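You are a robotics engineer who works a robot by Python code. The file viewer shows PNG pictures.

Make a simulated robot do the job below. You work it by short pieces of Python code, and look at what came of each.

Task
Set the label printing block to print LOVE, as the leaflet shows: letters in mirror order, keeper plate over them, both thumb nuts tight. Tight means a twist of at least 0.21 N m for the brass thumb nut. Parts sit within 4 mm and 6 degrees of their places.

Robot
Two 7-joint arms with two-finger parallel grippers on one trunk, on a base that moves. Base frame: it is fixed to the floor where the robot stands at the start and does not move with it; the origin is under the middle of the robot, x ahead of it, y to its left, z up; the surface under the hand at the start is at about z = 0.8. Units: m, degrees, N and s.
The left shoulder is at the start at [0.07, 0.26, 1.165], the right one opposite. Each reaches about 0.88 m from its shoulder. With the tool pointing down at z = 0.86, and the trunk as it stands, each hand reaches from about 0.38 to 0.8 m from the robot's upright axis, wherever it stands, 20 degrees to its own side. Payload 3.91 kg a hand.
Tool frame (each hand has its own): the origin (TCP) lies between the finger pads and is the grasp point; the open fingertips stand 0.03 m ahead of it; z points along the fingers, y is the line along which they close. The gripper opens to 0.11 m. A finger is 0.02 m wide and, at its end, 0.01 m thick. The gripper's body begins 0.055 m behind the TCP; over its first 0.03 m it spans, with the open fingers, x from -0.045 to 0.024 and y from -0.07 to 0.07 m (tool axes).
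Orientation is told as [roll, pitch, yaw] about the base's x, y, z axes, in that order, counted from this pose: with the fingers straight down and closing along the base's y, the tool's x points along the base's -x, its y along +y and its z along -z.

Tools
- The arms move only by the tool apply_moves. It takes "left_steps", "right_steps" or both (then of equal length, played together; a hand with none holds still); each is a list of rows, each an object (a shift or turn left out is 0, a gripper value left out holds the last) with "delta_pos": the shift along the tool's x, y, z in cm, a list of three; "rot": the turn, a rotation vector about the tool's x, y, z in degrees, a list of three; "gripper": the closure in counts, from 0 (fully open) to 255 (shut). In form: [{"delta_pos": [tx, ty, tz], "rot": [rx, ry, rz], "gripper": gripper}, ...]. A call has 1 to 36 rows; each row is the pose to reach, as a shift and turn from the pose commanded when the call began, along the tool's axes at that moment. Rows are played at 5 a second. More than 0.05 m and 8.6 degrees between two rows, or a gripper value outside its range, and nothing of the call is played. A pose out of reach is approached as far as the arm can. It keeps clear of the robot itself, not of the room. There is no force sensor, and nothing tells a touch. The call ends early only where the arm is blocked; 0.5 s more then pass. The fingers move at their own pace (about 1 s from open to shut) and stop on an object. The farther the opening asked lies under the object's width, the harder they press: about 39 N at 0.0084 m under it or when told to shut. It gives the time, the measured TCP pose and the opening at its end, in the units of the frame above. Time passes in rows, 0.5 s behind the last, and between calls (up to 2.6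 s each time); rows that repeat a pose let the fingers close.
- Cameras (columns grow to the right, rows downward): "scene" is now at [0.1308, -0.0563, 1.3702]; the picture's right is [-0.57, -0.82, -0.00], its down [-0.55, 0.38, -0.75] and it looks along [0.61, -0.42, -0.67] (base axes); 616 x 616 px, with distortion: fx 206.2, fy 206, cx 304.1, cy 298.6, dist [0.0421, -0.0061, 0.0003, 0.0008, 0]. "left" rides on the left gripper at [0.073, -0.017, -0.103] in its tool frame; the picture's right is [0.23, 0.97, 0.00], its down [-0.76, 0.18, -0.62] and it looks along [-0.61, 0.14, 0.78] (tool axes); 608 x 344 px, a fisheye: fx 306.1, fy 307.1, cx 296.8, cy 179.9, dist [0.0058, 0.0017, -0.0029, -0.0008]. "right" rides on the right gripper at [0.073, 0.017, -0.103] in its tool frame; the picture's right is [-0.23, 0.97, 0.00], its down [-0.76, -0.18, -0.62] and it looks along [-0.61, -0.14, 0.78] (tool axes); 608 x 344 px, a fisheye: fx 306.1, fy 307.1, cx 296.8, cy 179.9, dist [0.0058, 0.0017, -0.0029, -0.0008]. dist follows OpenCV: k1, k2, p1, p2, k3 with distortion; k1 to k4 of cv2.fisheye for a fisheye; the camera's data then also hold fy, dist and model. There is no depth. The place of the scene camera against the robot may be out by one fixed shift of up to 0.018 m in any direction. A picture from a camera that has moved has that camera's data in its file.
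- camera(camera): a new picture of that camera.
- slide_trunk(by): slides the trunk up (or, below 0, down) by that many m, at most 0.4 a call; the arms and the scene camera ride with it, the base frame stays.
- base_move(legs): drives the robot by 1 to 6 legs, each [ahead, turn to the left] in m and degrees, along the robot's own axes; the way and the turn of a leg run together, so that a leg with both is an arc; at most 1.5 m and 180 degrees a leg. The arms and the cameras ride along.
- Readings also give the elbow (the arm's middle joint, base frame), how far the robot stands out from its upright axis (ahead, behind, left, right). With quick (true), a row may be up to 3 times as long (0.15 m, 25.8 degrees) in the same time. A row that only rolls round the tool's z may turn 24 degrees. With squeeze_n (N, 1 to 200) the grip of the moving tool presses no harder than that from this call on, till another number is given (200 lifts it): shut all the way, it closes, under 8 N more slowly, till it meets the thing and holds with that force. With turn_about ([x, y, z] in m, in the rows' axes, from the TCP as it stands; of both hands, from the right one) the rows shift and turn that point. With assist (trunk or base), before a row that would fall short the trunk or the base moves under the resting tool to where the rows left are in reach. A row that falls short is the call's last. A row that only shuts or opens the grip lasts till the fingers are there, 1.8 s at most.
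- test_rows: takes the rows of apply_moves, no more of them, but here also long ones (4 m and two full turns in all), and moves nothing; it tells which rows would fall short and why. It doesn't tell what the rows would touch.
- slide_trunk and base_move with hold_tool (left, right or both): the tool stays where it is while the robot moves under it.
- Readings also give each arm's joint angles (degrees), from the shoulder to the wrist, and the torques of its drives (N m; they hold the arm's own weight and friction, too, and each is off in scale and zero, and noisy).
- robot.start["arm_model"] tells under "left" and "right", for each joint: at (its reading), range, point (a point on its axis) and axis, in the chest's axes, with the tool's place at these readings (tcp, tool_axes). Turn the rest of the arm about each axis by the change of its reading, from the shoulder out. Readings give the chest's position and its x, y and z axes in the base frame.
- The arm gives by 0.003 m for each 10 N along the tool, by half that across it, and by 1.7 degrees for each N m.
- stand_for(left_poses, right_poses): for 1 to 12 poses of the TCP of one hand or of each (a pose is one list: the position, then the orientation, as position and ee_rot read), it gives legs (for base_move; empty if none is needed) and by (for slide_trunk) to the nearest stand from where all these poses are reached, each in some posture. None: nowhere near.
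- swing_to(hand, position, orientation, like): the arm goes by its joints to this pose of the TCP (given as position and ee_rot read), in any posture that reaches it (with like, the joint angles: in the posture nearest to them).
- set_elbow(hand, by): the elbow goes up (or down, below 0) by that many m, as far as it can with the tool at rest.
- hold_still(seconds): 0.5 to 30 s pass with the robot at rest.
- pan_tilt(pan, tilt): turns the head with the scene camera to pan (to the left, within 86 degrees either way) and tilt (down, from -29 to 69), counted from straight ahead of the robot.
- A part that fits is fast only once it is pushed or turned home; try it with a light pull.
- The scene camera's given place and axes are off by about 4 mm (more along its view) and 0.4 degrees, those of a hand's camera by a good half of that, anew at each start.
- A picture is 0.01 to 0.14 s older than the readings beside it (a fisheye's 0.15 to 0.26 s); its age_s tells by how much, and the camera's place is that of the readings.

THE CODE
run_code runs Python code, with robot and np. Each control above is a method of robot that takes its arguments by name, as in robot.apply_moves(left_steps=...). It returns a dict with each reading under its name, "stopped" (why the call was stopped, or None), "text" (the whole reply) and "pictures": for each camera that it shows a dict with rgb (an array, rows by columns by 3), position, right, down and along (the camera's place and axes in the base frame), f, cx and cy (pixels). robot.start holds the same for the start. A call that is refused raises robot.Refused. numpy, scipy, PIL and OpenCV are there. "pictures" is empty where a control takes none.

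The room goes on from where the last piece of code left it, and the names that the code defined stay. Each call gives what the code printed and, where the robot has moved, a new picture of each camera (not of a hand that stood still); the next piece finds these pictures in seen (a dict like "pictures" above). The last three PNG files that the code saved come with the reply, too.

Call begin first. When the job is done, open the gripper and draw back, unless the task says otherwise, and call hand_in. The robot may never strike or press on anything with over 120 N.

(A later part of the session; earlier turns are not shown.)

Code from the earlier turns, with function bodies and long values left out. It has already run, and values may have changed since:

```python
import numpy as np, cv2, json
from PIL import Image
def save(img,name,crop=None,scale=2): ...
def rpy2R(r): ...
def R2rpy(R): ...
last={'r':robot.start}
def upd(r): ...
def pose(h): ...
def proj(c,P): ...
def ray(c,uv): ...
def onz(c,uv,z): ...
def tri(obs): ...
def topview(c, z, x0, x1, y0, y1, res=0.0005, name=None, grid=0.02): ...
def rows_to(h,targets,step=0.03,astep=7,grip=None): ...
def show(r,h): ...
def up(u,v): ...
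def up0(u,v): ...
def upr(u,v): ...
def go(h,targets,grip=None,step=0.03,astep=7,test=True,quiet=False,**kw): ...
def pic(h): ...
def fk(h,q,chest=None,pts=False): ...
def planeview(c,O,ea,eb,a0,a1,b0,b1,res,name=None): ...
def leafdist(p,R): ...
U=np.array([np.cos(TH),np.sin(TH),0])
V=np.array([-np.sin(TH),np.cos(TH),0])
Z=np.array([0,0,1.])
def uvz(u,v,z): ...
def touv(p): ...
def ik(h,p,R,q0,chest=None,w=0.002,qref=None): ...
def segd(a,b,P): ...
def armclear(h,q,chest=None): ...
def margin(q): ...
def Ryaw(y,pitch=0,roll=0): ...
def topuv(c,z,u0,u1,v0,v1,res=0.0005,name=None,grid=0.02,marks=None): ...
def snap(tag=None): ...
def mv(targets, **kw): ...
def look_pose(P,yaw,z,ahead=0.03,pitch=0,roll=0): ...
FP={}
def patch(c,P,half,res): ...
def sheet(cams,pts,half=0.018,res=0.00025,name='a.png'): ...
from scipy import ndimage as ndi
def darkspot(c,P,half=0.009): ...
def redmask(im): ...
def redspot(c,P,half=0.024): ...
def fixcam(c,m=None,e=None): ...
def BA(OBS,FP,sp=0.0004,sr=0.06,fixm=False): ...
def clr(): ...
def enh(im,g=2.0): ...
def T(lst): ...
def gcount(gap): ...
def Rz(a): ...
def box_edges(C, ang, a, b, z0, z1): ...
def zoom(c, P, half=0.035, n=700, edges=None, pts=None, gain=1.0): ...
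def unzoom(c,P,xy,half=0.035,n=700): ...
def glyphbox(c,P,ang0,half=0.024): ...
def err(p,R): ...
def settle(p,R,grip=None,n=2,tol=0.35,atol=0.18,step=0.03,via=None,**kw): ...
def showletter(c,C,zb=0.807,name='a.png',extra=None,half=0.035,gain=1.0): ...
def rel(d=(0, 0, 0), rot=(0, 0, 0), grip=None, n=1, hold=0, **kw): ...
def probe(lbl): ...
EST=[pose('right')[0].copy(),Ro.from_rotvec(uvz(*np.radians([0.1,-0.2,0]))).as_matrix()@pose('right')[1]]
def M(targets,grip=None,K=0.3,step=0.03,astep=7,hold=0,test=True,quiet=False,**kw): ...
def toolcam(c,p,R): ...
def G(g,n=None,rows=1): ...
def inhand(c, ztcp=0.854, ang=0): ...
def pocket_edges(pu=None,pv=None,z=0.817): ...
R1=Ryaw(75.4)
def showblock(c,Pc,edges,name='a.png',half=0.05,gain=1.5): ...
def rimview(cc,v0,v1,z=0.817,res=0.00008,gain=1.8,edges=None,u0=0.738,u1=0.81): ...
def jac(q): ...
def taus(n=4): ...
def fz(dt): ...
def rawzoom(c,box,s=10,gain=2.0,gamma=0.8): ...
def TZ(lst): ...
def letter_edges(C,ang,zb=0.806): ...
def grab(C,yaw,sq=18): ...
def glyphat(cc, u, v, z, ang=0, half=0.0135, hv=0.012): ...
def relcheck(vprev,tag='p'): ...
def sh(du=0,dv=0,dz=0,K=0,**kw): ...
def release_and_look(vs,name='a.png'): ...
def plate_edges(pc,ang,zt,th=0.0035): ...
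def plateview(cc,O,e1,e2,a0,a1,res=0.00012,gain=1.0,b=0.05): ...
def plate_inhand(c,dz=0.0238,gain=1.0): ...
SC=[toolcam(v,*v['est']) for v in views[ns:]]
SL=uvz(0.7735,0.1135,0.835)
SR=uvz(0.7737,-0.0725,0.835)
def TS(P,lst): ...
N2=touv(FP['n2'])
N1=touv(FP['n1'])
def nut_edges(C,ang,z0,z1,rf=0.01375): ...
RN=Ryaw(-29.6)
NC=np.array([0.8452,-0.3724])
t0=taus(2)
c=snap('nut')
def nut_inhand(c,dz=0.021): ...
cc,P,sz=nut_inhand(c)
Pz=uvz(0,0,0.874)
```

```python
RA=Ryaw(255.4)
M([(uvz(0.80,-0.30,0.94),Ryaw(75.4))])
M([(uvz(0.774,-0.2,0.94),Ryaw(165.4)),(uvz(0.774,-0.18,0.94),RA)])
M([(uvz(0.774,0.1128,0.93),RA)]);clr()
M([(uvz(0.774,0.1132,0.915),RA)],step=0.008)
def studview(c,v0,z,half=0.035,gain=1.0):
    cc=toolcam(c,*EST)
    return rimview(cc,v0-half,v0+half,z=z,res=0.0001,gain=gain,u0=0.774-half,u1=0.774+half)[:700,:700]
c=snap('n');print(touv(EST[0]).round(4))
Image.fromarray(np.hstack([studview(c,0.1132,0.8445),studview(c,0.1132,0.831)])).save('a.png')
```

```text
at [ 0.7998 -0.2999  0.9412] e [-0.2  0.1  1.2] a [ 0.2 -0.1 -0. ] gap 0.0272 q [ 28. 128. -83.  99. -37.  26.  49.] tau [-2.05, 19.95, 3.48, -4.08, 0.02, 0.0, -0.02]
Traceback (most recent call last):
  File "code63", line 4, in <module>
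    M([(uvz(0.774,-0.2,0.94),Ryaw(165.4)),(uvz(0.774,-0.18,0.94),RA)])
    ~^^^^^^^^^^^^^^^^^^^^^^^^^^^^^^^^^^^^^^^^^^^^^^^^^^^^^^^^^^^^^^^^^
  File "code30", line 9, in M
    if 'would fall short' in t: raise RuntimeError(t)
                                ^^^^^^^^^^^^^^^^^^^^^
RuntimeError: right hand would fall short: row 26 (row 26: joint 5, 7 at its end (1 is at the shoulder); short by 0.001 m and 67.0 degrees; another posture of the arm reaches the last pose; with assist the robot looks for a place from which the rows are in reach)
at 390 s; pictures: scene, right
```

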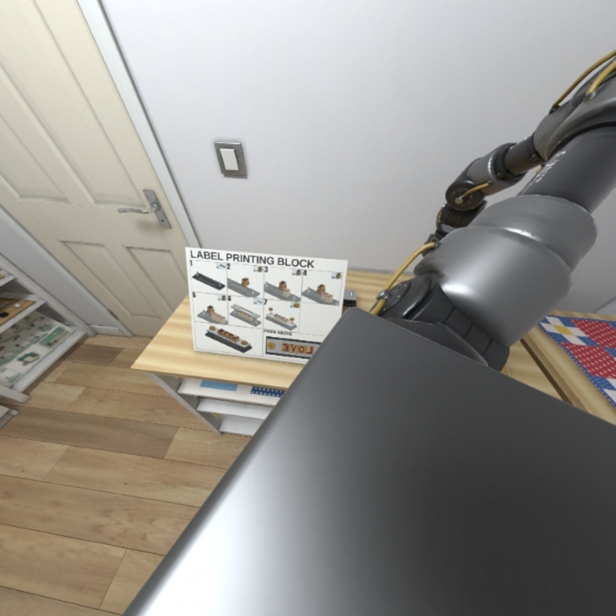

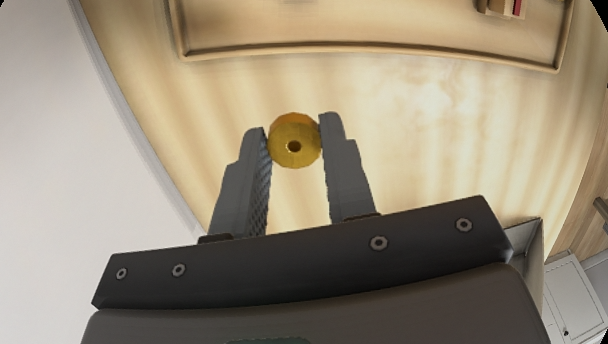

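```python
M([(uvz(0.774,-0.2,0.94),Ryaw(165.4))]);M([(uvz(0.774,-0.18,0.94),RA)]);clr()
M([(uvz(0.774,-0.03,0.935),RA)]);clr()
M([(uvz(0.774,0.1128,0.93),RA)]);clr()
M([(uvz(0.774,0.1132,0.915),RA)],step=0.008)
def studview(c,v0,z,half=0.035,gain=1.0):
    cc=toolcam(c,*EST)
    return rimview(cc,v0-half,v0+half,z=z,res=0.0001,gain=gain,u0=0.774-half,u1=0.774+half)[:700,:700]
c=snap('n');print(touv(EST[0]).round(4))
Image.fromarray(np.hstack([studview(c,0.1132,0.8445),studview(c,0.1132,0.831)])).save('a.png')
```

```text
at [ 0.7739 -0.2006  0.9392] e [-0.1 -0.6 -0.8] a [-0.2  0.1  0. ] gap 0.0272 q [ 10. 130. -69. 114. -28.  19. -22.] tau [1.76, 20.31, 2.47, -3.01, 0.0, 0.06, 0.05]
at [ 0.7746 -0.1811  0.94  ] e [ 0.6 -1.1  0. ] a [-0.2  0.1 -0.1] gap 0.0272 q [  -1.  133.  -67.  115.  -17.   19. -107.] tau [3.49, 19.74, 1.39, -3.01, 0.06, -0.1, 0.01]
   leaflet clearance of axes: upper 0.289 fore 0.224 wrist 0.207 hand 0.197 cam 0.160 elbow [ 0.631 -0.205  1.402] j5 [ 0.749 -0.171  1.203]
at [ 0.7731 -0.0298  0.9337] e [-0.9  0.2 -1.3] a [ 0.1  0.2 -0.2] gap 0.0272 q [-18. 133. -35. 116. -24.  17. -88.] tau [9.52, 16.42, 2.4, -2.71, 0.06, -0.13, -0.01]
   leaflet clearance of axes: upper 0.267 fore 0.163 wrist 0.133 hand 0.120 cam 0.142 elbow [ 0.664 -0.13   1.39 ] j5 [ 0.752 -0.031  1.197]
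at [0.7748 0.1122 0.9281] e [ 0.8 -0.6 -1.9] a [ 0.2  0.1 -0.2] gap 0.0272 q [-37. 135.  -4. 106. -34.  21. -75.] tau [15.3, 11.94, 3.34, -3.01, 0.06, -0.14, 0.01]
   leaflet clearance of axes: upper 0.238 fore 0.155 wrist 0.131 hand 0.120 cam 0.143 elbow [ 0.686 -0.046  1.357] j5 [0.748 0.105 1.19 ]
at [0.774  0.1129 0.9152] e [ 0.  -0.3  0.2] a [ 0.2  0.2 -0.2] gap 0.0272 q [-39. 134.  -3. 106. -33.  20. -75.] tau [14.58, 12.09, 3.78, -3.51, 0.07, -0.13, 0.07]
[0.774  0.1131 0.9151]
at 400 s; pictures: scene, right, a.png
```

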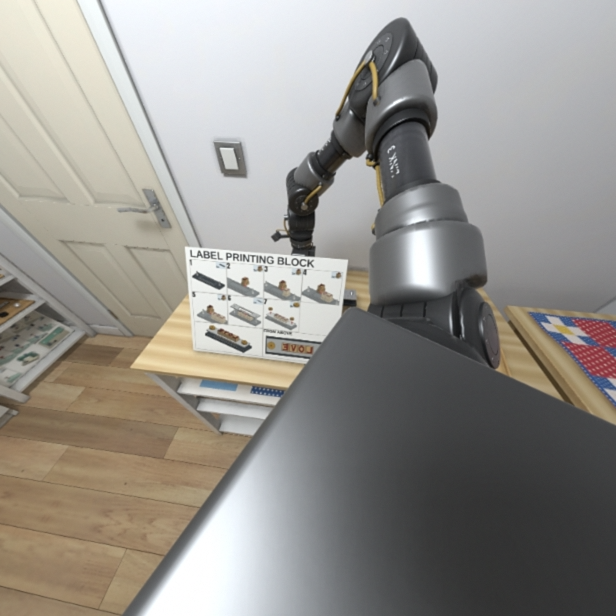

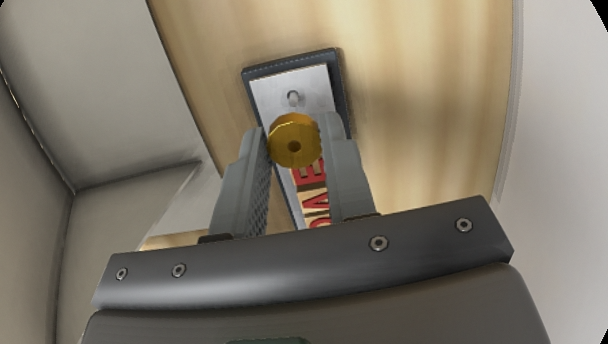

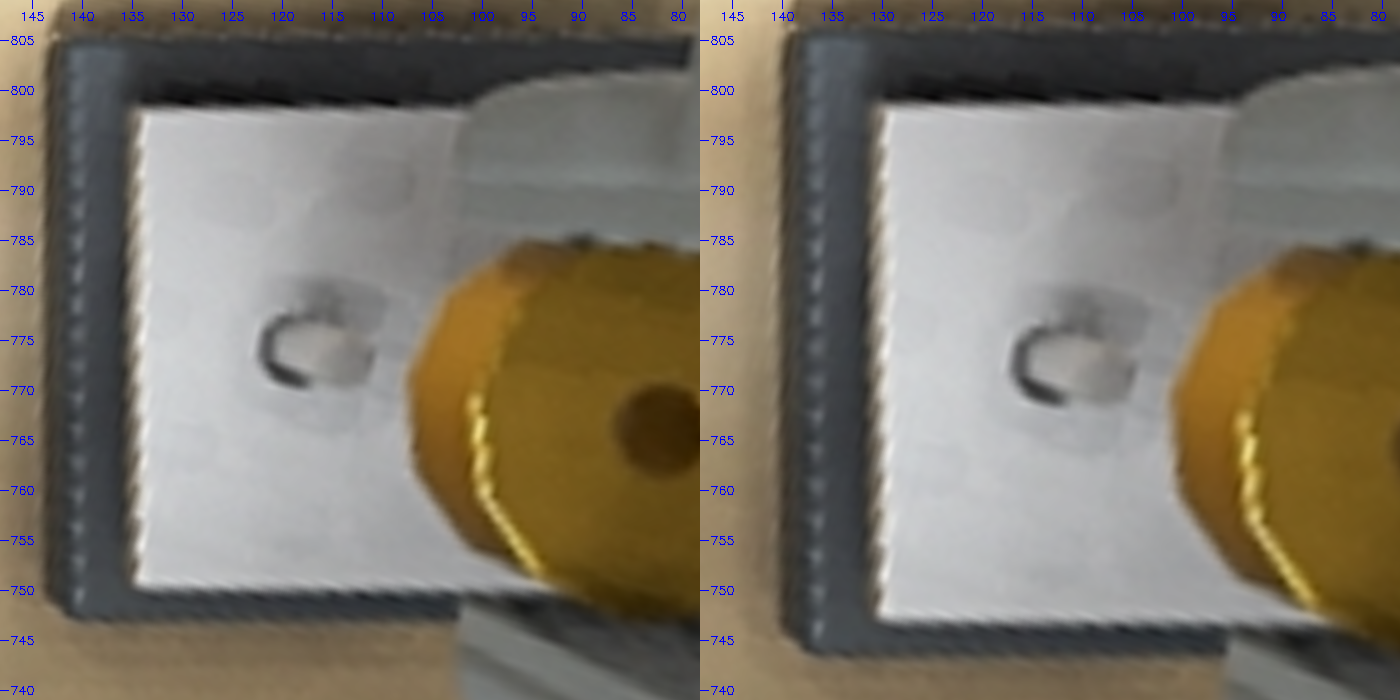

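```python
def plate_end(cc,sgn,v0,z=0.831):
    # centre line (u) and end edge (v) of the plate near one stud; sgn +1 = left end
    def prof(us,vs):
        A,B=np.meshgrid(us,vs,indexing='ij');P=A.reshape(-1,1)*U+B.reshape(-1,1)*V+z*Z
        uv=proj(cc,P).astype(np.float32)
        return cv2.remap(cc['rgb'],uv[:,0].reshape(A.shape),uv[:,1].reshape(A.shape),cv2.INTER_LINEAR)[...,2].astype(float)
    def cross(x,g):
        hi=np.median(g[:15]);k=np.argmin(np.gradient(ndi.gaussian_filter1d(g,3)));lo=g[k:k+25].min();hi=np.median(g[max(0,k-25):k-8])
        th=(hi+lo)/2;j=k-15+np.argmax(g[k-15:]<th);return x[j]
    vs=v0+sgn*np.arange(0.009,0.014,0.0002)
    a=np.arange(0.794,0.804,0.0001);b=np.arange(0.753,0.742,-0.0001)
    ua=cross(a,prof(a,vs).mean(1));ub=cross(b,prof(b,vs).mean(1))
    e=v0+sgn*np.arange(0.012,0.023,0.0001);ve=cross(e,prof(np.arange(0.76,0.788,0.0002),e).mean(0))
    return np.array([(ua+ub)/2,ve,ua-ub])*1e3
print('ref',plate_end(toolcam(c,*EST),1,0.1132))
M([(uvz(0.7736,0.1137,0.897),RA)],step=0.006,K=0)
c=snap('n');print(touv(EST[0]).round(4),plate_end(toolcam(c,*EST),1,0.1132))
M([(uvz(0.7736,0.1137,0.883),RA)],step=0.005,K=0)
c=snap('n');print(touv(EST[0]).round(4),plate_end(toolcam(c,*EST),1,0.1132),(nut_inhand(c)[1]*1e3).round(2))
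Image.fromarray(np.hstack([studview(c,0.1132,0.831),zoom(toolcam(c,*EST),uvz(0.774,0.1132,0.845),0.035,700)])).save('a.png')
```

```text
ref [772.7 130.5  51.8]
at [0.7742 0.1136 0.8974] e [ 0.6 -0.1  0.4] a [ 0.1  0.1 -0.2] gap 0.0272 q [-42. 134.  -2. 106. -32.  18. -75.] tau [15.9, 11.08, 3.17, -2.83, 0.03, -0.06, -0.03]
[0.7736 0.1137 0.897 ] [773.6 130.5  51.8]
at [0.7722 0.1148 0.8832] e [-1.4  1.1  0.2] a [ 0.1  0.2 -0.2] gap 0.0272 q [-44. 133.  -2. 105. -31.  17. -75.] tau [16.2, 10.7, 3.54, -2.92, 0.05, -0.12, 0.0]
[0.7736 0.1137 0.883 ] [774.15 129.9   51.7 ] [  0.54   0.69 879.  ]
at 403 s; pictures: scene, right, a.png
```

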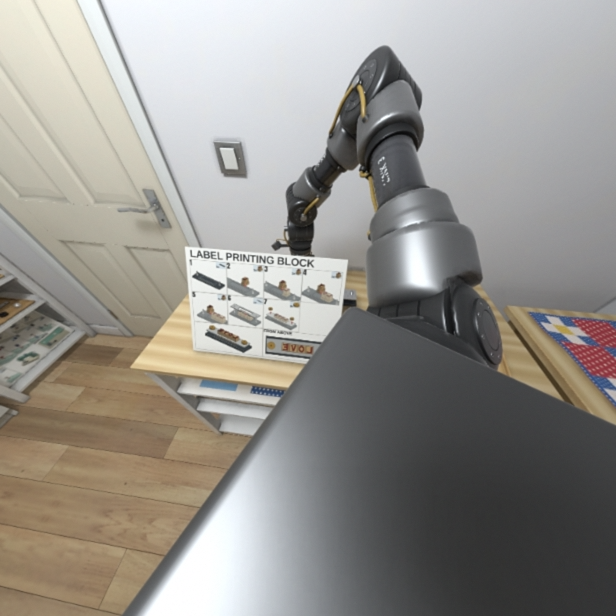

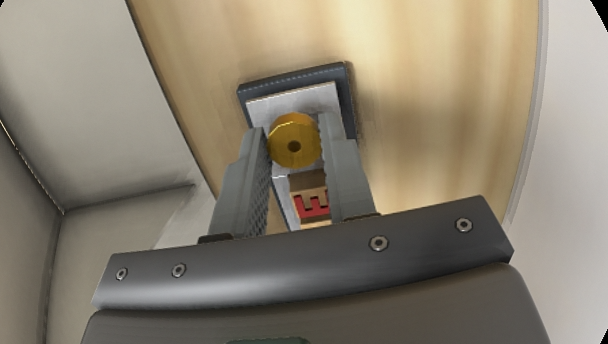

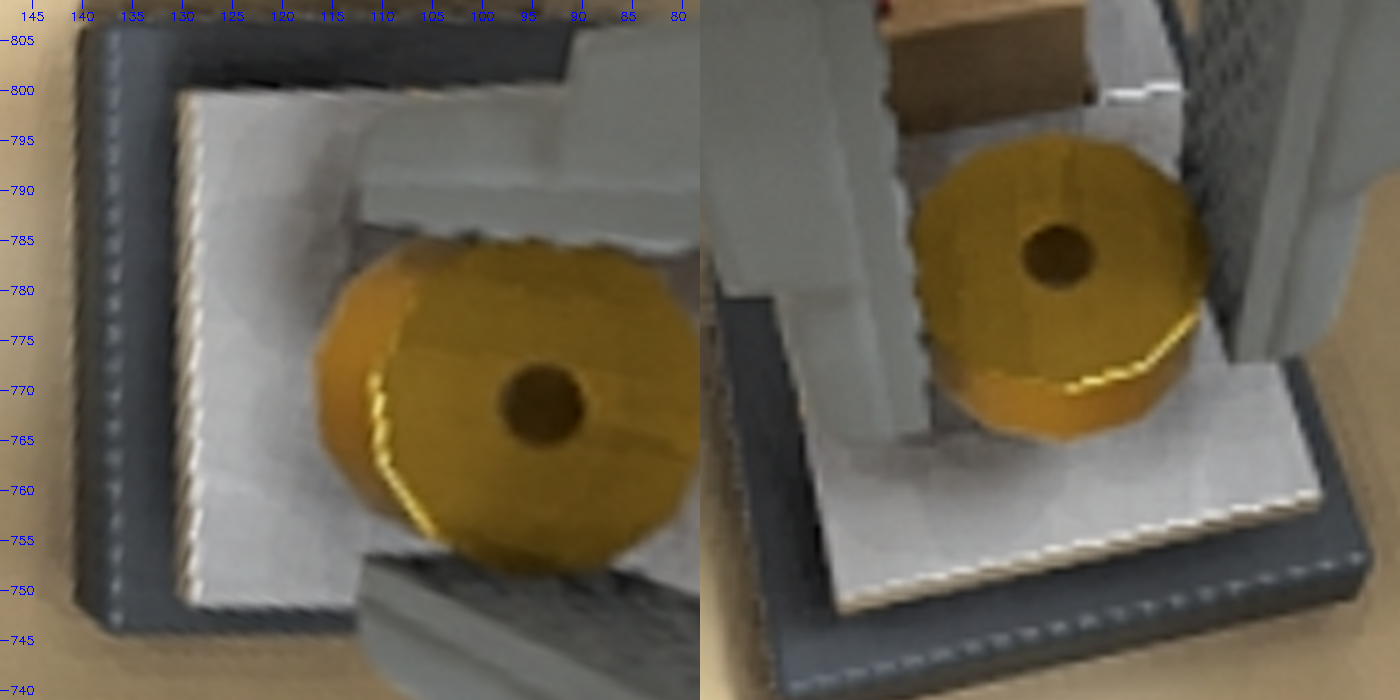

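```python
OFF={1:np.array([0.6,-17.2]),-1:None}
def nut_err(sgn,v0,nutoff):
    c=snap('n');pe=plate_end(toolcam(c,*EST),sgn,v0);stud=pe[:2]+OFF[sgn]
    nut=touv(EST[0])[:2]*1e3+nutoff
    print('   z',touv(EST[0])[2].round(4),'stud-nut',(stud-nut).round(2),'w',pe[2].round(1),'hole in hand',(nut_inhand(c)[1][:2]*1e3).round(2))
    return stud-nut
no=np.array([-0.4,-0.55])
sh(1.4,-0.4,-2);e=nut_err(1,0.1132,no)
t0=taus(3)
if np.abs(e).max()>0.35: sh(e[0]*0.8,e[1]*0.8,-1.0);e=nut_err(1,0.1132,no)
for i in range(8):
    sh(0,0,-1.5);dt=taus(2)-t0;f=fz(dt);print('   Fz',f.round(1),dt.round(2));e=nut_err(1,0.1132,no)
    if f>2.5: break
```

```text
at [0.7744 0.1142 0.8809] e [-0.6  0.9 -0.1] a [ 0.2  0.2 -0.2] gap 0.0272 q [-45. 133.  -2. 105. -31.  17. -75.] tau [15.28, 10.59, 3.31, -2.99, 0.06, -0.02, 0.0]
   z 0.881 stud-nut [-0.45  0.55] w 51.7 hole in hand [0.54 0.67]
at [0.7742 0.1146 0.8806] e [-0.4  0.8  0.6] a [ 0.1  0.1 -0.2] gap 0.0272 q [-45. 133.  -2. 105. -31.  16. -75.] tau [15.5, 10.64, 3.56, -3.26, 0.06, -0.15, 0.04]
   z 0.88 stud-nut [0.31 0.51] w 51.7 hole in hand [0.55 0.66]
at [0.7757 0.1142 0.8794] e [1.  0.5 0.9] a [ 0.1  0.1 -0.2] gap 0.0272 q [-45. 133.  -1. 105. -31.  16. -75.] tau [15.36, 10.37, 3.6, -2.91, 0.04, -0.12, 0.04]
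   Fz 0.1 [ 0.17 -0.28 -0.05  0.09  0.02 -0.    0.  ]
   z 0.8785 stud-nut [0.11 0.51] w 51.7 hole in hand [0.54 0.67]
at [0.7736 0.1143 0.8783] e [-1.1  0.5  1.3] a [ 0.1  0.2 -0.2] gap 0.0272 q [-45. 133.  -1. 105. -31.  16. -75.] tau [15.55, 10.55, 3.52, -2.89, 0.05, -0.18, 0.04]
   Fz -0.0 [ 0.05 -0.29 -0.   -0.2   0.1  -0.1  -0.02]
   z 0.877 stud-nut [0.11 0.81] w 51.7 hole in hand [0.53 0.68]
at [0.7737 0.1143 0.8783] e [-1.   0.6  2.8] a [ 0.1  0.3 -0.2] gap 0.0272 q [-46. 133.  -1. 104. -31.  17. -75.] tau [14.9, 10.22, 3.03, -3.36, 0.04, -0.62, 0.02]
   Fz 1.0 [-0.59 -0.7  -0.21 -0.88  0.07 -0.58  0.  ]
   z 0.8755 stud-nut [0.21 1.51] w 51.1 hole in hand [0.55 0.66]
at [0.7738 0.1139 0.8745] e [-0.9  0.2  0.5] a [ 0.   0.1 -0.2] gap 0.0272 q [-46. 133.  -1. 104. -31.  16. -75.] tau [15.85, 11.39, 3.99, -4.19, 0.23, -0.75, 0.08]
   Fz -3.3 [ 0.55  0.07  0.5  -1.59  0.36 -0.77 -0.01]
   z 0.874 stud-nut [0.11 1.21] w 51.7 hole in hand [0.55 0.66]
at [0.7748 0.1141 0.8737] e [0.1 0.3 1.2] a [0. 0. 0.] gap 0.0272 q [-46. 133.  -1. 105. -31.  16. -75.] tau [15.87, 10.85, 3.89, -4.17, 0.43, -0.89, 0.08]
   Fz -2.9 [ 0.33  0.02  0.61 -1.43  0.46 -0.78 -0.01]
   z 0.8725 stud-nut [0.26 1.21] w 51.6 hole in hand [0.55 0.66]
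at [0.7736 0.1136 0.8722] e [-1.1 -0.2  1.2] a [0. 0. 0.] gap 0.0272 q [-46. 133.  -1. 104. -31.  16. -75.] tau [16.16, 10.67, 4.0, -4.42, 0.44, -0.75, 0.06]
   Fz -3.3 [ 0.81 -0.18  0.49 -1.48  0.48 -0.78  0.  ]
   z 0.871 stud-nut [0.21 1.21] w 51.7 hole in hand [0.55 0.65]
at [0.774  0.114  0.8703] e [-0.7  0.2  0.8] a [ 0.1 -0.   0. ] gap 0.0273 q [-47. 133.  -1. 104. -30.  16. -75.] tau [17.17, 10.68, 3.51, -4.19, 0.24, -0.94, 0.04]
   Fz -2.7 [ 0.89 -0.06  0.12 -1.38  0.18 -0.7  -0.02]
   z 0.8695 stud-nut [0.46 1.11] w 52.2 hole in hand [0.51 0.81]
at [0.7739 0.1139 0.8703] e [-0.8  0.2  2.3] a [ 0.1 -0.   0. ] gap 0.0272 q [-47. 133.  -1. 104. -31.  16. -75.] tau [15.75, 11.1, 4.33, -2.82, 0.46, -0.41, 0.06]
   Fz -2.6 [ 0.63 -0.24  0.79 -0.39  0.67 -0.28  0.01]
   z 0.868 stud-nut [0.61 1.71] w 51.7 hole in hand [0.48 0.83]
at 423 s; pictures: scene, right
```

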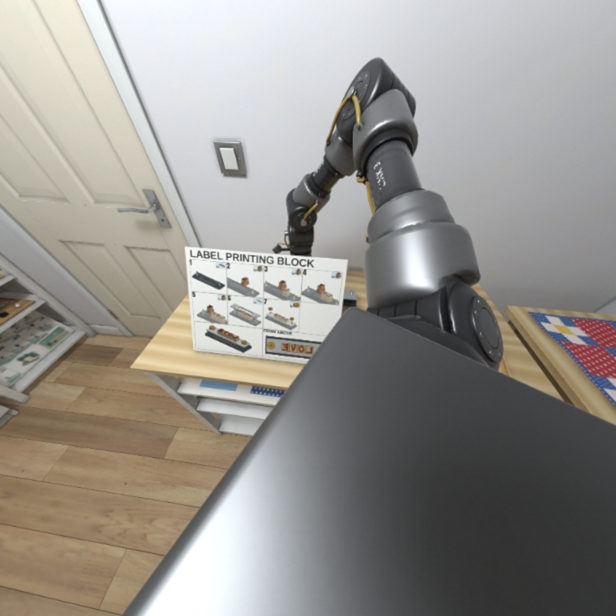

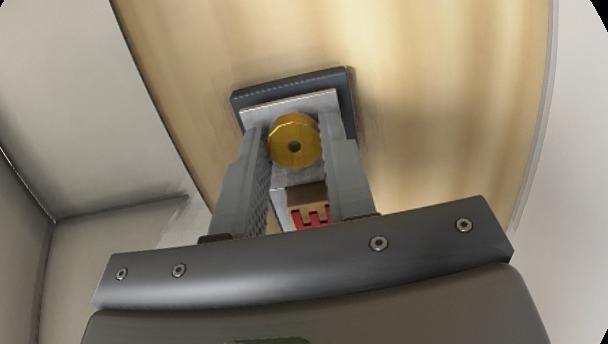

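```python
def wrench(dt):
    J=jac(last['r']['right_joint angles'])[:3,:6];w=1/np.array([.45,.5,.25,.3,.1,.1])
    return -np.linalg.lstsq((J*w).T,dt[:6]*w,rcond=None)[0]
print(wrench(taus(3)-t0).round(1))
sh(-0.8,-0.5,0);dt=taus(3)-t0;print(wrench(dt).round(1),dt.round(2))
sh(0,0,-1);dt=taus(3)-t0;print(wrench(dt).round(1),dt.round(2))
c=snap('n');print(nut_inhand(c)[1])
Image.fromarray(zoom(toolcam(c,*EST),uvz(0.774,0.1132,0.843),0.035,900,gain=1.3)).save('a.png')
```

```text
[-0.5 -2.8  1.2]
at [0.7739 0.1139 0.8703] e [0.  0.7 2.3] a [ 0.1 -0.1 -0. ] gap 0.0272 q [-47. 133.  -1. 104. -31.  15. -75.] tau [16.2, 11.15, 4.29, -2.96, 0.63, -0.32, 0.05]
[-0.6 -2.8  1.3] [ 0.61  0.04  0.96 -0.31  0.68 -0.26 -0.03]
at [0.7737 0.114  0.8703] e [-0.1  0.8  3.3] a [-0.  -0.2 -0.1] gap 0.0272 q [-47. 133.  -1. 105. -31.  15. -75.] tau [15.12, 9.76, 3.37, -1.22, 0.51, 0.08, -0.04]
[ 1.8 -1.2  3.7] [-0.93 -0.82  0.21  1.25  0.44  0.22 -0.03]
[0.00045442 0.00088186 0.879     ]
at 429 s; pictures: scene, a.png
```

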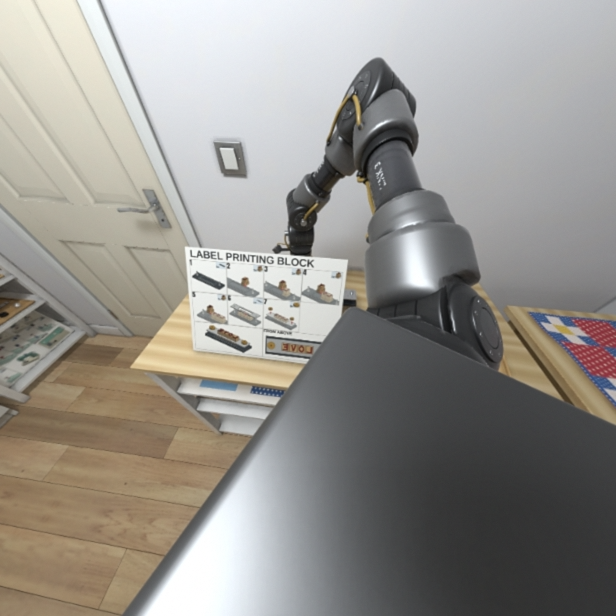

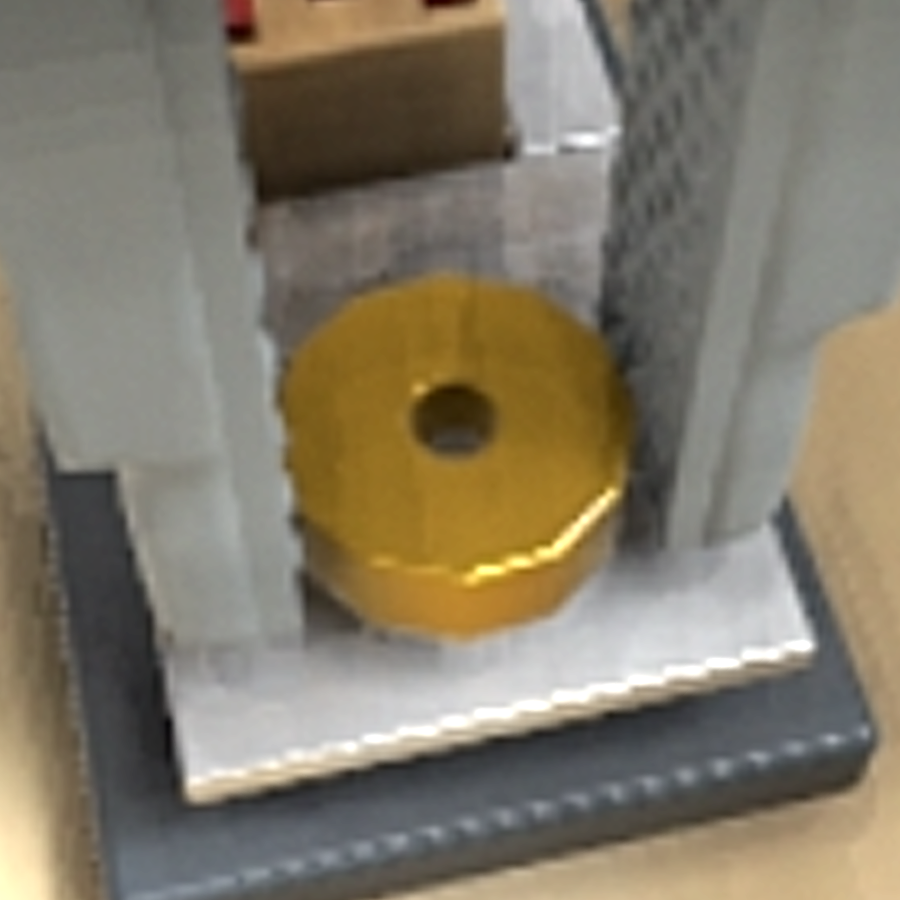

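```python
def turn(deg,dz=0,du=0,dv=0,per=10,grip=None,verbose=True,**kw):
    # deg>0: clockwise seen from above
    n=max(1,int(np.ceil(abs(deg)/per)));R=EST[1];d=uvz(du,dv,dz)*1e-3
    rows=[]
    for i in range(1,n+1):
        row={'delta_pos':list(map(float,R.T@d*100*i/n)),'rot':[0.,0.,float(deg*i/n)]}
        if grip is not None: row['gripper']=grip
        rows.append(row)
    r=upd(robot.apply_moves(right_steps=rows,**kw))
    if r['stopped'] or 'out of reach' in r['text']: print('!!',r['text']);raise RuntimeError('stopped')
    EST[0]=EST[0]+d;EST[1]=R@Rz(deg)
    e,a=err(*EST)
    if verbose: print('yaw %.1f'%(R2rpy(EST[1])[2]%360),'at',(touv(pose('right')[0])*1e3).round(1),'e',e.round(1),'a',a.round(2),'gap',r['right_finger_gap'],'q7',r['right_joint angles'][6],'t7',r['right_joint torques'][6],'F',wrench(np.array(r['right_joint torques'])-t0).round(1))
    return r
for i in range(6):
    r=turn(30,per=8)
    if r['right_joint torques'][6]>0.3: break
c=snap('n');print(nut_inhand(c)[1])
Image.fromarray(zoom(toolcam(c,*EST),uvz(0.774,0.1132,0.843),0.035,900,gain=1.3)).save('a.png')
```

```text
yaw 225.4 at [773.7 114.1 870.1] e [-0.1  0.9  3.1] a [-0.03 -0.45  0.2 ] gap 0.0272 q7 -46.4 t7 0.09 F [ 1.9 -1.9  4.5]
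yaw 195.4 at [773.7 114.2 869.9] e [-0.1  1.   2.9] a [-0.2  -0.46  0.2 ] gap 0.027 q7 -17.9 t7 -0.01 F [ 3.3 -2.9  3.5]
yaw 165.4 at [774.3 113.3 867.2] e [0.5 0.1 0.2] a [-0.2 -0.3  0.3] gap 0.027 q7 10.4 t7 0.01 F [ 3.3 -1.9  2.5]
yaw 135.4 at [774.3 113.2 867.1] e [ 0.4 -0.   0.1] a [ 0.04 -0.14  0.4 ] gap 0.027 q7 39.1 t7 0.08 F [ 1.3 -1.3  0.8]
yaw 105.4 at [774.2 113.3 867. ] e [ 0.4  0.1 -0. ] a [-0.16 -0.32  0.2 ] gap 0.027 q7 68.3 t7 0.08 F [ 1.4 -1.2  0.6]
yaw 75.4 at [774.2 113.4 866.8] e [ 0.4  0.2 -0.2] a [ 0.  -0.3  0.1] gap 0.027 q7 97.5 t7 0.01 F [ 3.5 -0.4 -1. ]
[0.00046339 0.00103313 0.879     ]
at 437 s; pictures: scene, right, a.png
```

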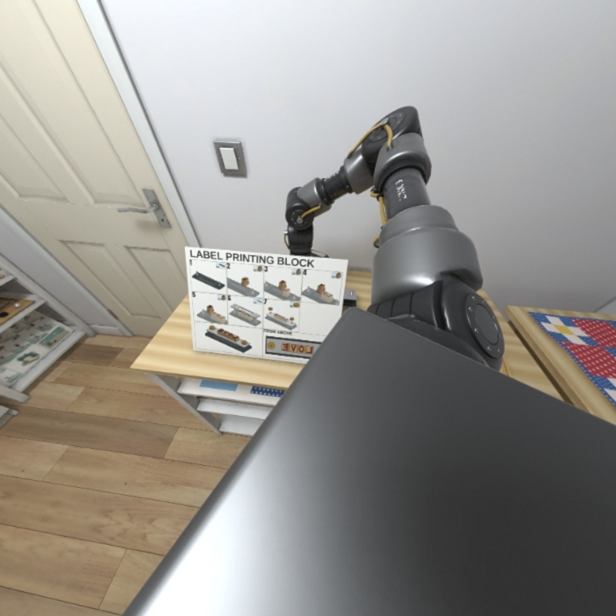

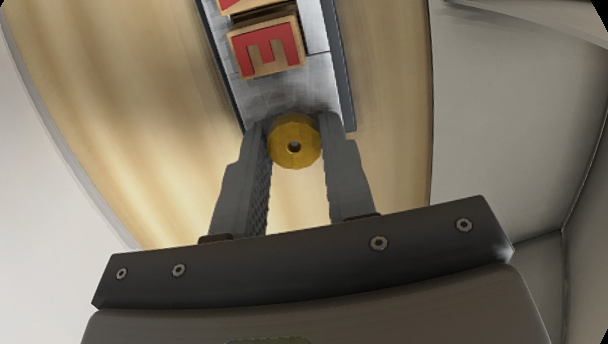

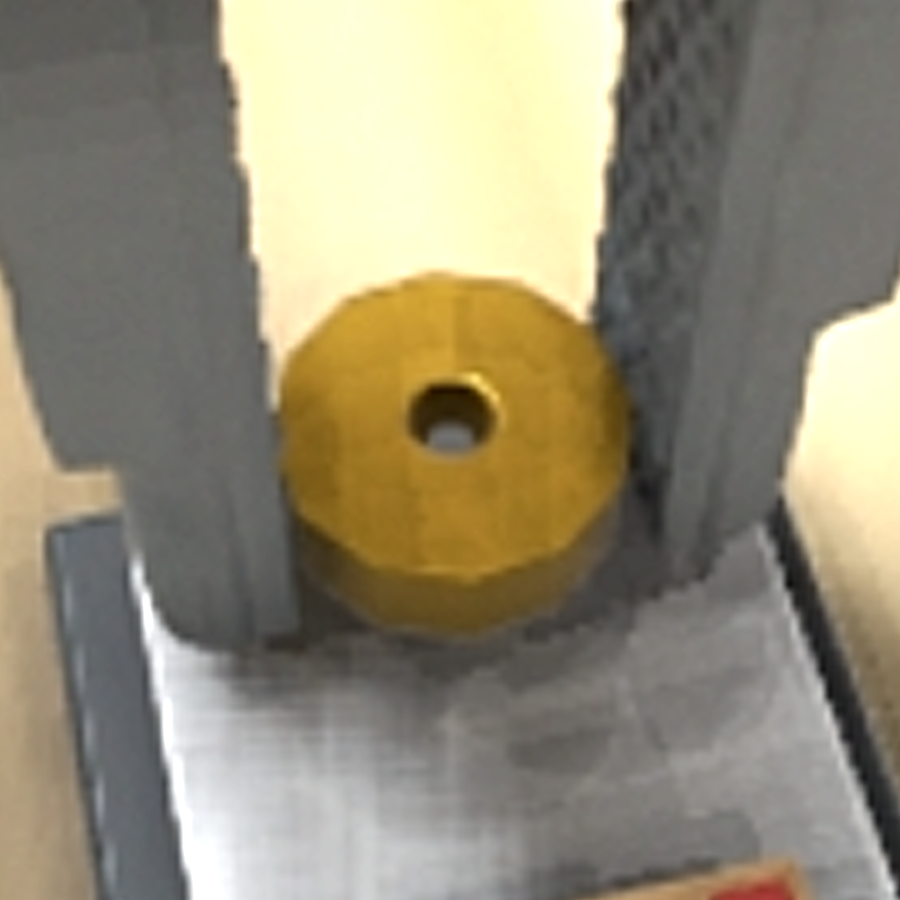

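```python
clr();print(last['r']['right_joint angles'],last['r']['right_elbow']);print(last['r']['text'])
save(seen['scene']['rgb'],'a.png',(250,80,470,320),5)
```

```text
leaflet clearance of axes: upper 0.183 fore 0.125 wrist 0.116 hand 0.119 cam 0.129 elbow [ 0.729 -0.081  1.265] j5 [0.759 0.111 1.135]
[-51.7, 119.8, 21.7, 102.8, -53.6, 10.2, 97.5] [0.6848, -0.2629, 1.2663]
time_s: 436.6
left_position: [0.1835, 0.3481, 1.0825]
left_ee_rot: [-0.2, 0.2, 48.0]
left_finger_gap: 0.11
left_joint angles: [144.7, 28.7, -119.8, 137.8, -54.4, 31.4, -163.5]
left_joint torques: [10.62, -2.37, 4.35, -2.55, -0.32, 0.22, 0.07]
left_elbow: [-0.0325, 0.4383, 1.436]
right_position: [0.7778, -0.0854, 0.8668]
right_ee_rot: [-0.3, 0.1, 75.5]
right_finger_gap: 0.027
right_joint angles: [-51.7, 119.8, 21.7, 102.8, -53.6, 10.2, 97.5]
right_joint torques: [13.8, 10.36, 5.26, -0.53, -0.01, 0.52, 0.03]
right_elbow: [0.6848, -0.2629, 1.2663]
trunk travel left (down, up): [-0.675, 0.265]
robot x, y, heading: [0.0927, -0.052, 47.8]
stands out: [0.489, 0.284, 0.494, 0.663]
chest position: [0.0892, -0.0526, 1.1648]
chest axes: [[0.6695, 0.7428, -0.0002], [-0.7428, 0.6695, 0.0004], [0.0004, -0.0001, 1.0]]
head pan, tilt: [-55.0, 45.0]
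at 437 s; pictures: a.png
```

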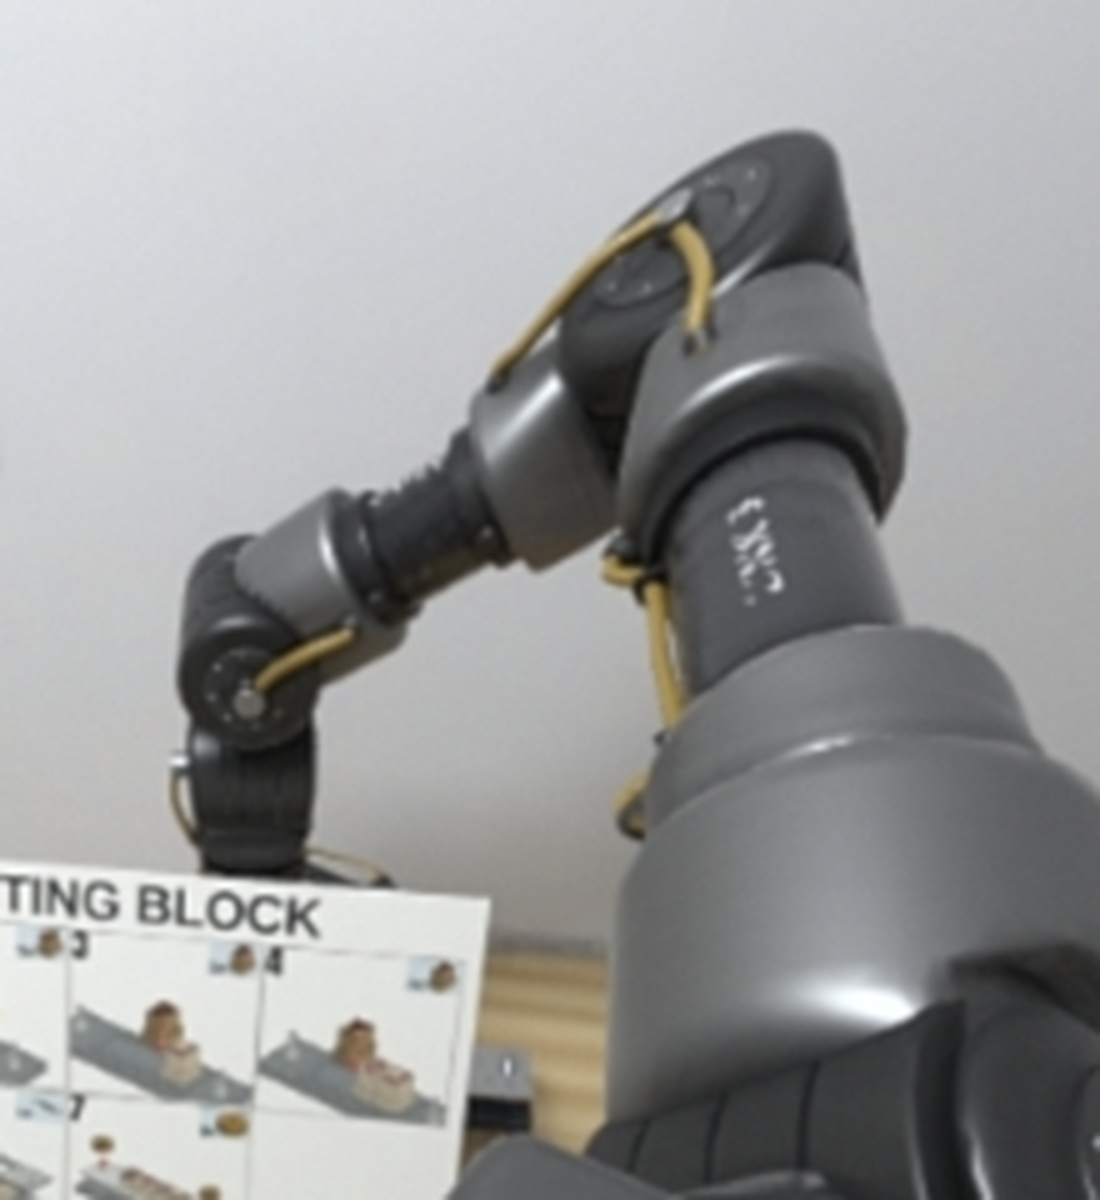

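```python
def nut_seen(v0,ztop):
    c=snap('n');cc=toolcam(c,*EST)
    im,Q=patch(cc,uvz(0.774,v0,ztop),0.022,0.0001);f=im.astype(float)+1
    m=(f[...,2]/f[...,0]<0.42)&(f[...,0]>40);m=ndi.binary_opening(m,iterations=3);lab,n=ndi.label(m)
    m=ndi.binary_fill_holes(lab==1+np.argmax(ndi.sum(m,lab,range(1,n+1))))
    return c,cc,im,m,Q
def rewind(deg=180,dz=0):
    G(gcount(0.037),None,2)
    for k in range(2): r=turn(-deg/2,dz=dz/2,per=18,verbose=(k==1))
    clr()
rewind()
c=snap('n');cc=toolcam(c,*EST)
Pz=uvz(0.774,0.1132,0.843);p=touv(EST[0])
Image.fromarray(np.hstack([zoom(cc,Pz,0.03,700,gain=1.2,edges=nut_edges(p,0,p[2]-0.033,p[2]-0.021,0.0135)),studview(c,0.1132,p[2]-0.021)])).save('a.png')
print(plate_end(cc,1,0.1132),p)
```

```text
gap 0.0369 None [0.7743 0.114  0.8668] [14.35, 10.04, 5.43, -1.8, -0.11, 0.02, 0.01]
yaw 255.4 at [773.8 113.4 867.8] e [-0.   0.2  0.8] a [-0.2 -0.2  0.2] gap 0.0369 q7 -74.9 t7 0.04 F [ 0.4  0.3 -0.4]
   leaflet clearance of axes: upper 0.212 fore 0.119 wrist 0.113 hand 0.119 cam 0.164 elbow [ 0.704 -0.026  1.318] j5 [0.754 0.108 1.133]
[773.9 131.2  51.8] [0.77384 0.11324 0.867  ]
at 441 s; pictures: scene, right, a.png
```

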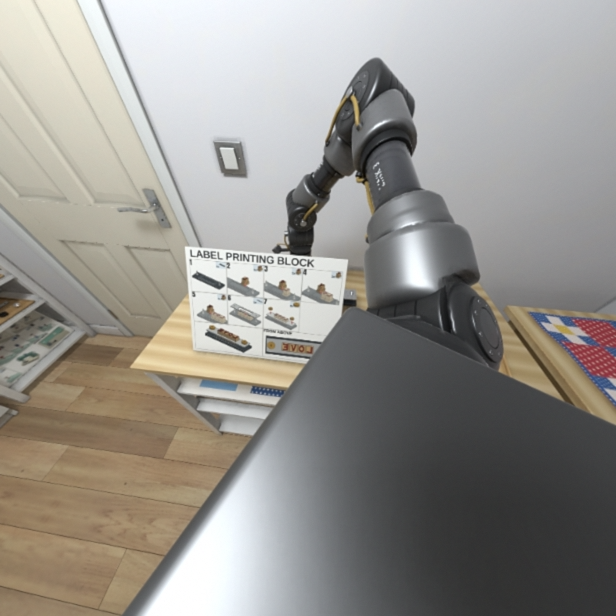

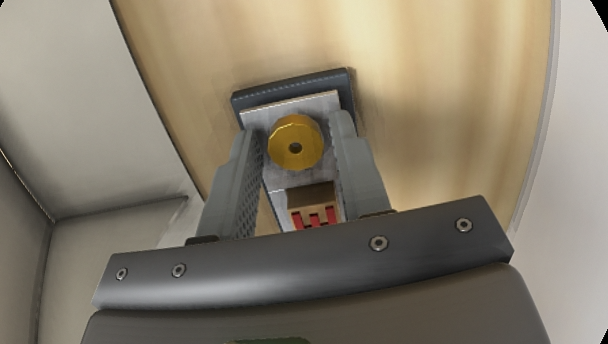

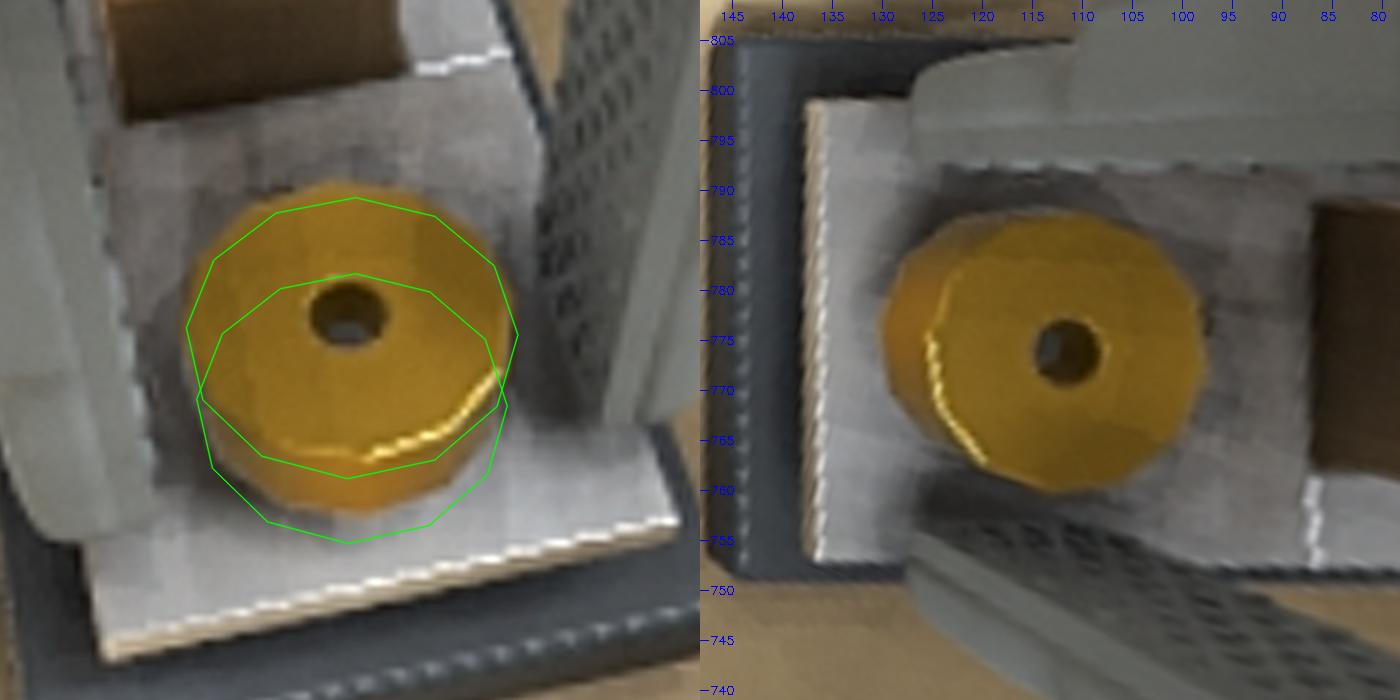

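```python
def nut_height(sgn,v0):
    # camera on the +v side (yaw 255.4): far edge of the nut's top face against the plate's end edge
    p=touv(EST[0]);zt=p[2]-0.02
    c,cc,im,m,Q=nut_seen(v0,zt);q=touv(Q[m]);uc=(np.percentile(q[:,0],0.3)+np.percentile(q[:,0],99.7))/2
    vfar=np.percentile(q[np.abs(q[:,0]-uc)<0.003][:,1],0.3)
    return c,cc,uc,vfar,zt
def nutL():
    c,cc,uc,vfar,zt=nut_height(1,0.1132);pe=plate_end(cc,1,0.1132);cp=touv(cc['position'])
    vs=(pe[1]+OFF[1][1])*1e-3;ztop=cp[2]-(cp[2]-zt)*(cp[1]-(vs-0.01375))/(cp[1]-vfar)
    print('   plate',pe.round(1),'nut u %.1f far %.1f -> top z %.1f'%(uc*1e3,vfar*1e3,ztop*1e3),'tcp',(touv(EST[0])*1e3).round(1))
    return c,cc,ztop
def stroke(dz,lim=0.16,n=6,deg=30,sq=10):
    G(255,sq,3)
    for i in range(n):
        r=turn(deg,dz=dz/n,per=8)
        if r['right_joint torques'][6]>lim and np.mean([robot.hold_still(seconds=0.5)['right_joint torques'][6] for k in range(2)])>lim: return (i+1)*deg,True
    return n*deg,False
ims=[]
c,cc,zt=nutL();ims.append(zoom(cc,Pz,0.025,500,gain=1.2))
for k in range(2):
    d,hit=stroke(-0.5)
    rewind(d)
    c,cc,zt=nutL();ims.append(zoom(cc,Pz,0.025,500,gain=1.2))
    if hit: break
Image.fromarray(np.hstack(ims)).save('a.png')
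```

```text
plate [773.8 131.   51.9] nut u 773.9 far 99.0 -> top z 848.4 tcp [773.8 113.2 867. ]
gap 0.0274 None [0.7743 0.1134 0.8682] [15.26, 10.15, 3.32, -2.58, 0.06, 0.02, 0.03]
yaw 225.4 at [773.6 113.7 866.9] e [-0.2  0.4 -0. ] a [-0.11 -0.4   0.1 ] gap 0.0257 q7 -46.4 t7 0.01 F [ 2.7 -0.4  2.1]
yaw 195.4 at [773.6 113.7 866.8] e [-0.2  0.4 -0. ] a [-0.3  -0.29  0.4 ] gap 0.0256 q7 -18.2 t7 0.02 F [3.7 0.2 1.2]
yaw 165.4 at [773.7 113.6 866.6] e [-0.1  0.4 -0.2] a [-0.1 -0.1  0.1] gap 0.0256 q7 10.5 t7 0.06 F [0.9 0.2 0.1]
yaw 135.4 at [773.7 113.7 866.5] e [-0.1  0.5 -0.2] a [-0.19 -0.12  0.2 ] gap 0.0256 q7 39.3 t7 0.03 F [ 0.1 -0.2 -0.3]
yaw 105.4 at [773.7 113.8 866.4] e [-0.1  0.6 -0.2] a [-0.26 -0.15  0.  ] gap 0.0256 q7 68.5 t7 -0.01 F [ 3.3  0.  -0.8]
yaw 75.4 at [774.2 113.1 867.1] e [ 0.3 -0.1  0.6] a [-0.2 -0.5  0. ] gap 0.0256 q7 97.7 t7 0.05 F [ 4.3 -1.   1. ]
gap 0.0366 None [0.7726 0.1135 0.8655] [14.43, 10.78, 5.37, -1.89, -0.07, 0.02, -0.02]
yaw 255.4 at [774.8 114.5 867.3] e [0.9 1.2 0.8] a [-0.3 -0.2  0.2] gap 0.0366 q7 -74.9 t7 0.07 F [-0.   0.5  0.7]
   leaflet clearance of axes: upper 0.211 fore 0.118 wrist 0.112 hand 0.119 cam 0.164 elbow [ 0.704 -0.024  1.317] j5 [0.753 0.11  1.131]
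   plate [774.  131.1  51.8] nut u 774.1 far 99.1 -> top z 847.9 tcp [773.8 113.2 866.5]
gap 0.0256 None [0.7751 0.1146 0.8668] [14.91, 10.01, 3.49, -1.28, 0.07, 0.46, 0.03]
yaw 225.4 at [773.5 115.7 866.5] e [-0.3  2.5  0.1] a [-0.17  0.1   0.2 ] gap 0.0256 q7 -46.7 t7 0.01 F [ 0.5 -0.3  1.2]
yaw 195.4 at [773.4 115.6 866.4] e [-0.4  2.4  0.1] a [-0.02 -0.36 -0.  ] gap 0.0256 q7 -17.8 t7 0.09 F [ 3.5 -0.4  0.4]
yaw 165.4 at [773.5 115.4 866.4] e [-0.4  2.2  0.1] a [-0.1 -0.3  0.3] gap 0.0255 q7 10.5 t7 0.03 F [ 3.5 -0.1  0.2]
yaw 135.4 at [773.4 115.2 866.3] e [-0.4  1.9  0.1] a [-0.19 -0.12 -0.3 ] gap 0.0253 q7 39.7 t7 -0.01 F [ 4.3 -0.  -0.1]
yaw 105.4 at [773.3 115.2 866.2] e [-0.5  1.9  0.1] a [-0.17 -0.1   0.3 ] gap 0.0253 q7 68.1 t7 0.08 F [ 1.5 -1.  -0.6]
yaw 75.4 at [773.2 115.1 866.1] e [-0.6  1.9  0.1] a [-0.3  0.  -0.1] gap 0.0253 q7 97.5 t7 0.03 F [ 0.6 -0.9 -1.3]
gap 0.0377 None [0.7734 0.1152 0.866 ] [14.51, 10.39, 5.52, -1.71, -0.08, -0.03, 0.0]
yaw 255.4 at [775.1 115.2 866. ] e [ 1.3  2.  -0. ] a [-0.1 -0.3  0.3] gap 0.0377 q7 -75.1 t7 0.02 F [0.4 0.1 0.6]
   leaflet clearance of axes: upper 0.209 fore 0.117 wrist 0.111 hand 0.118 cam 0.164 elbow [ 0.704 -0.024  1.315] j5 [0.753 0.111 1.13 ]
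   plate [773.1 129.9  52.2] nut u 773.2 far 97.6 -> top z 847.9 tcp [773.8 113.2 866. ]
at 467 s; pictures: scene, a.png
```

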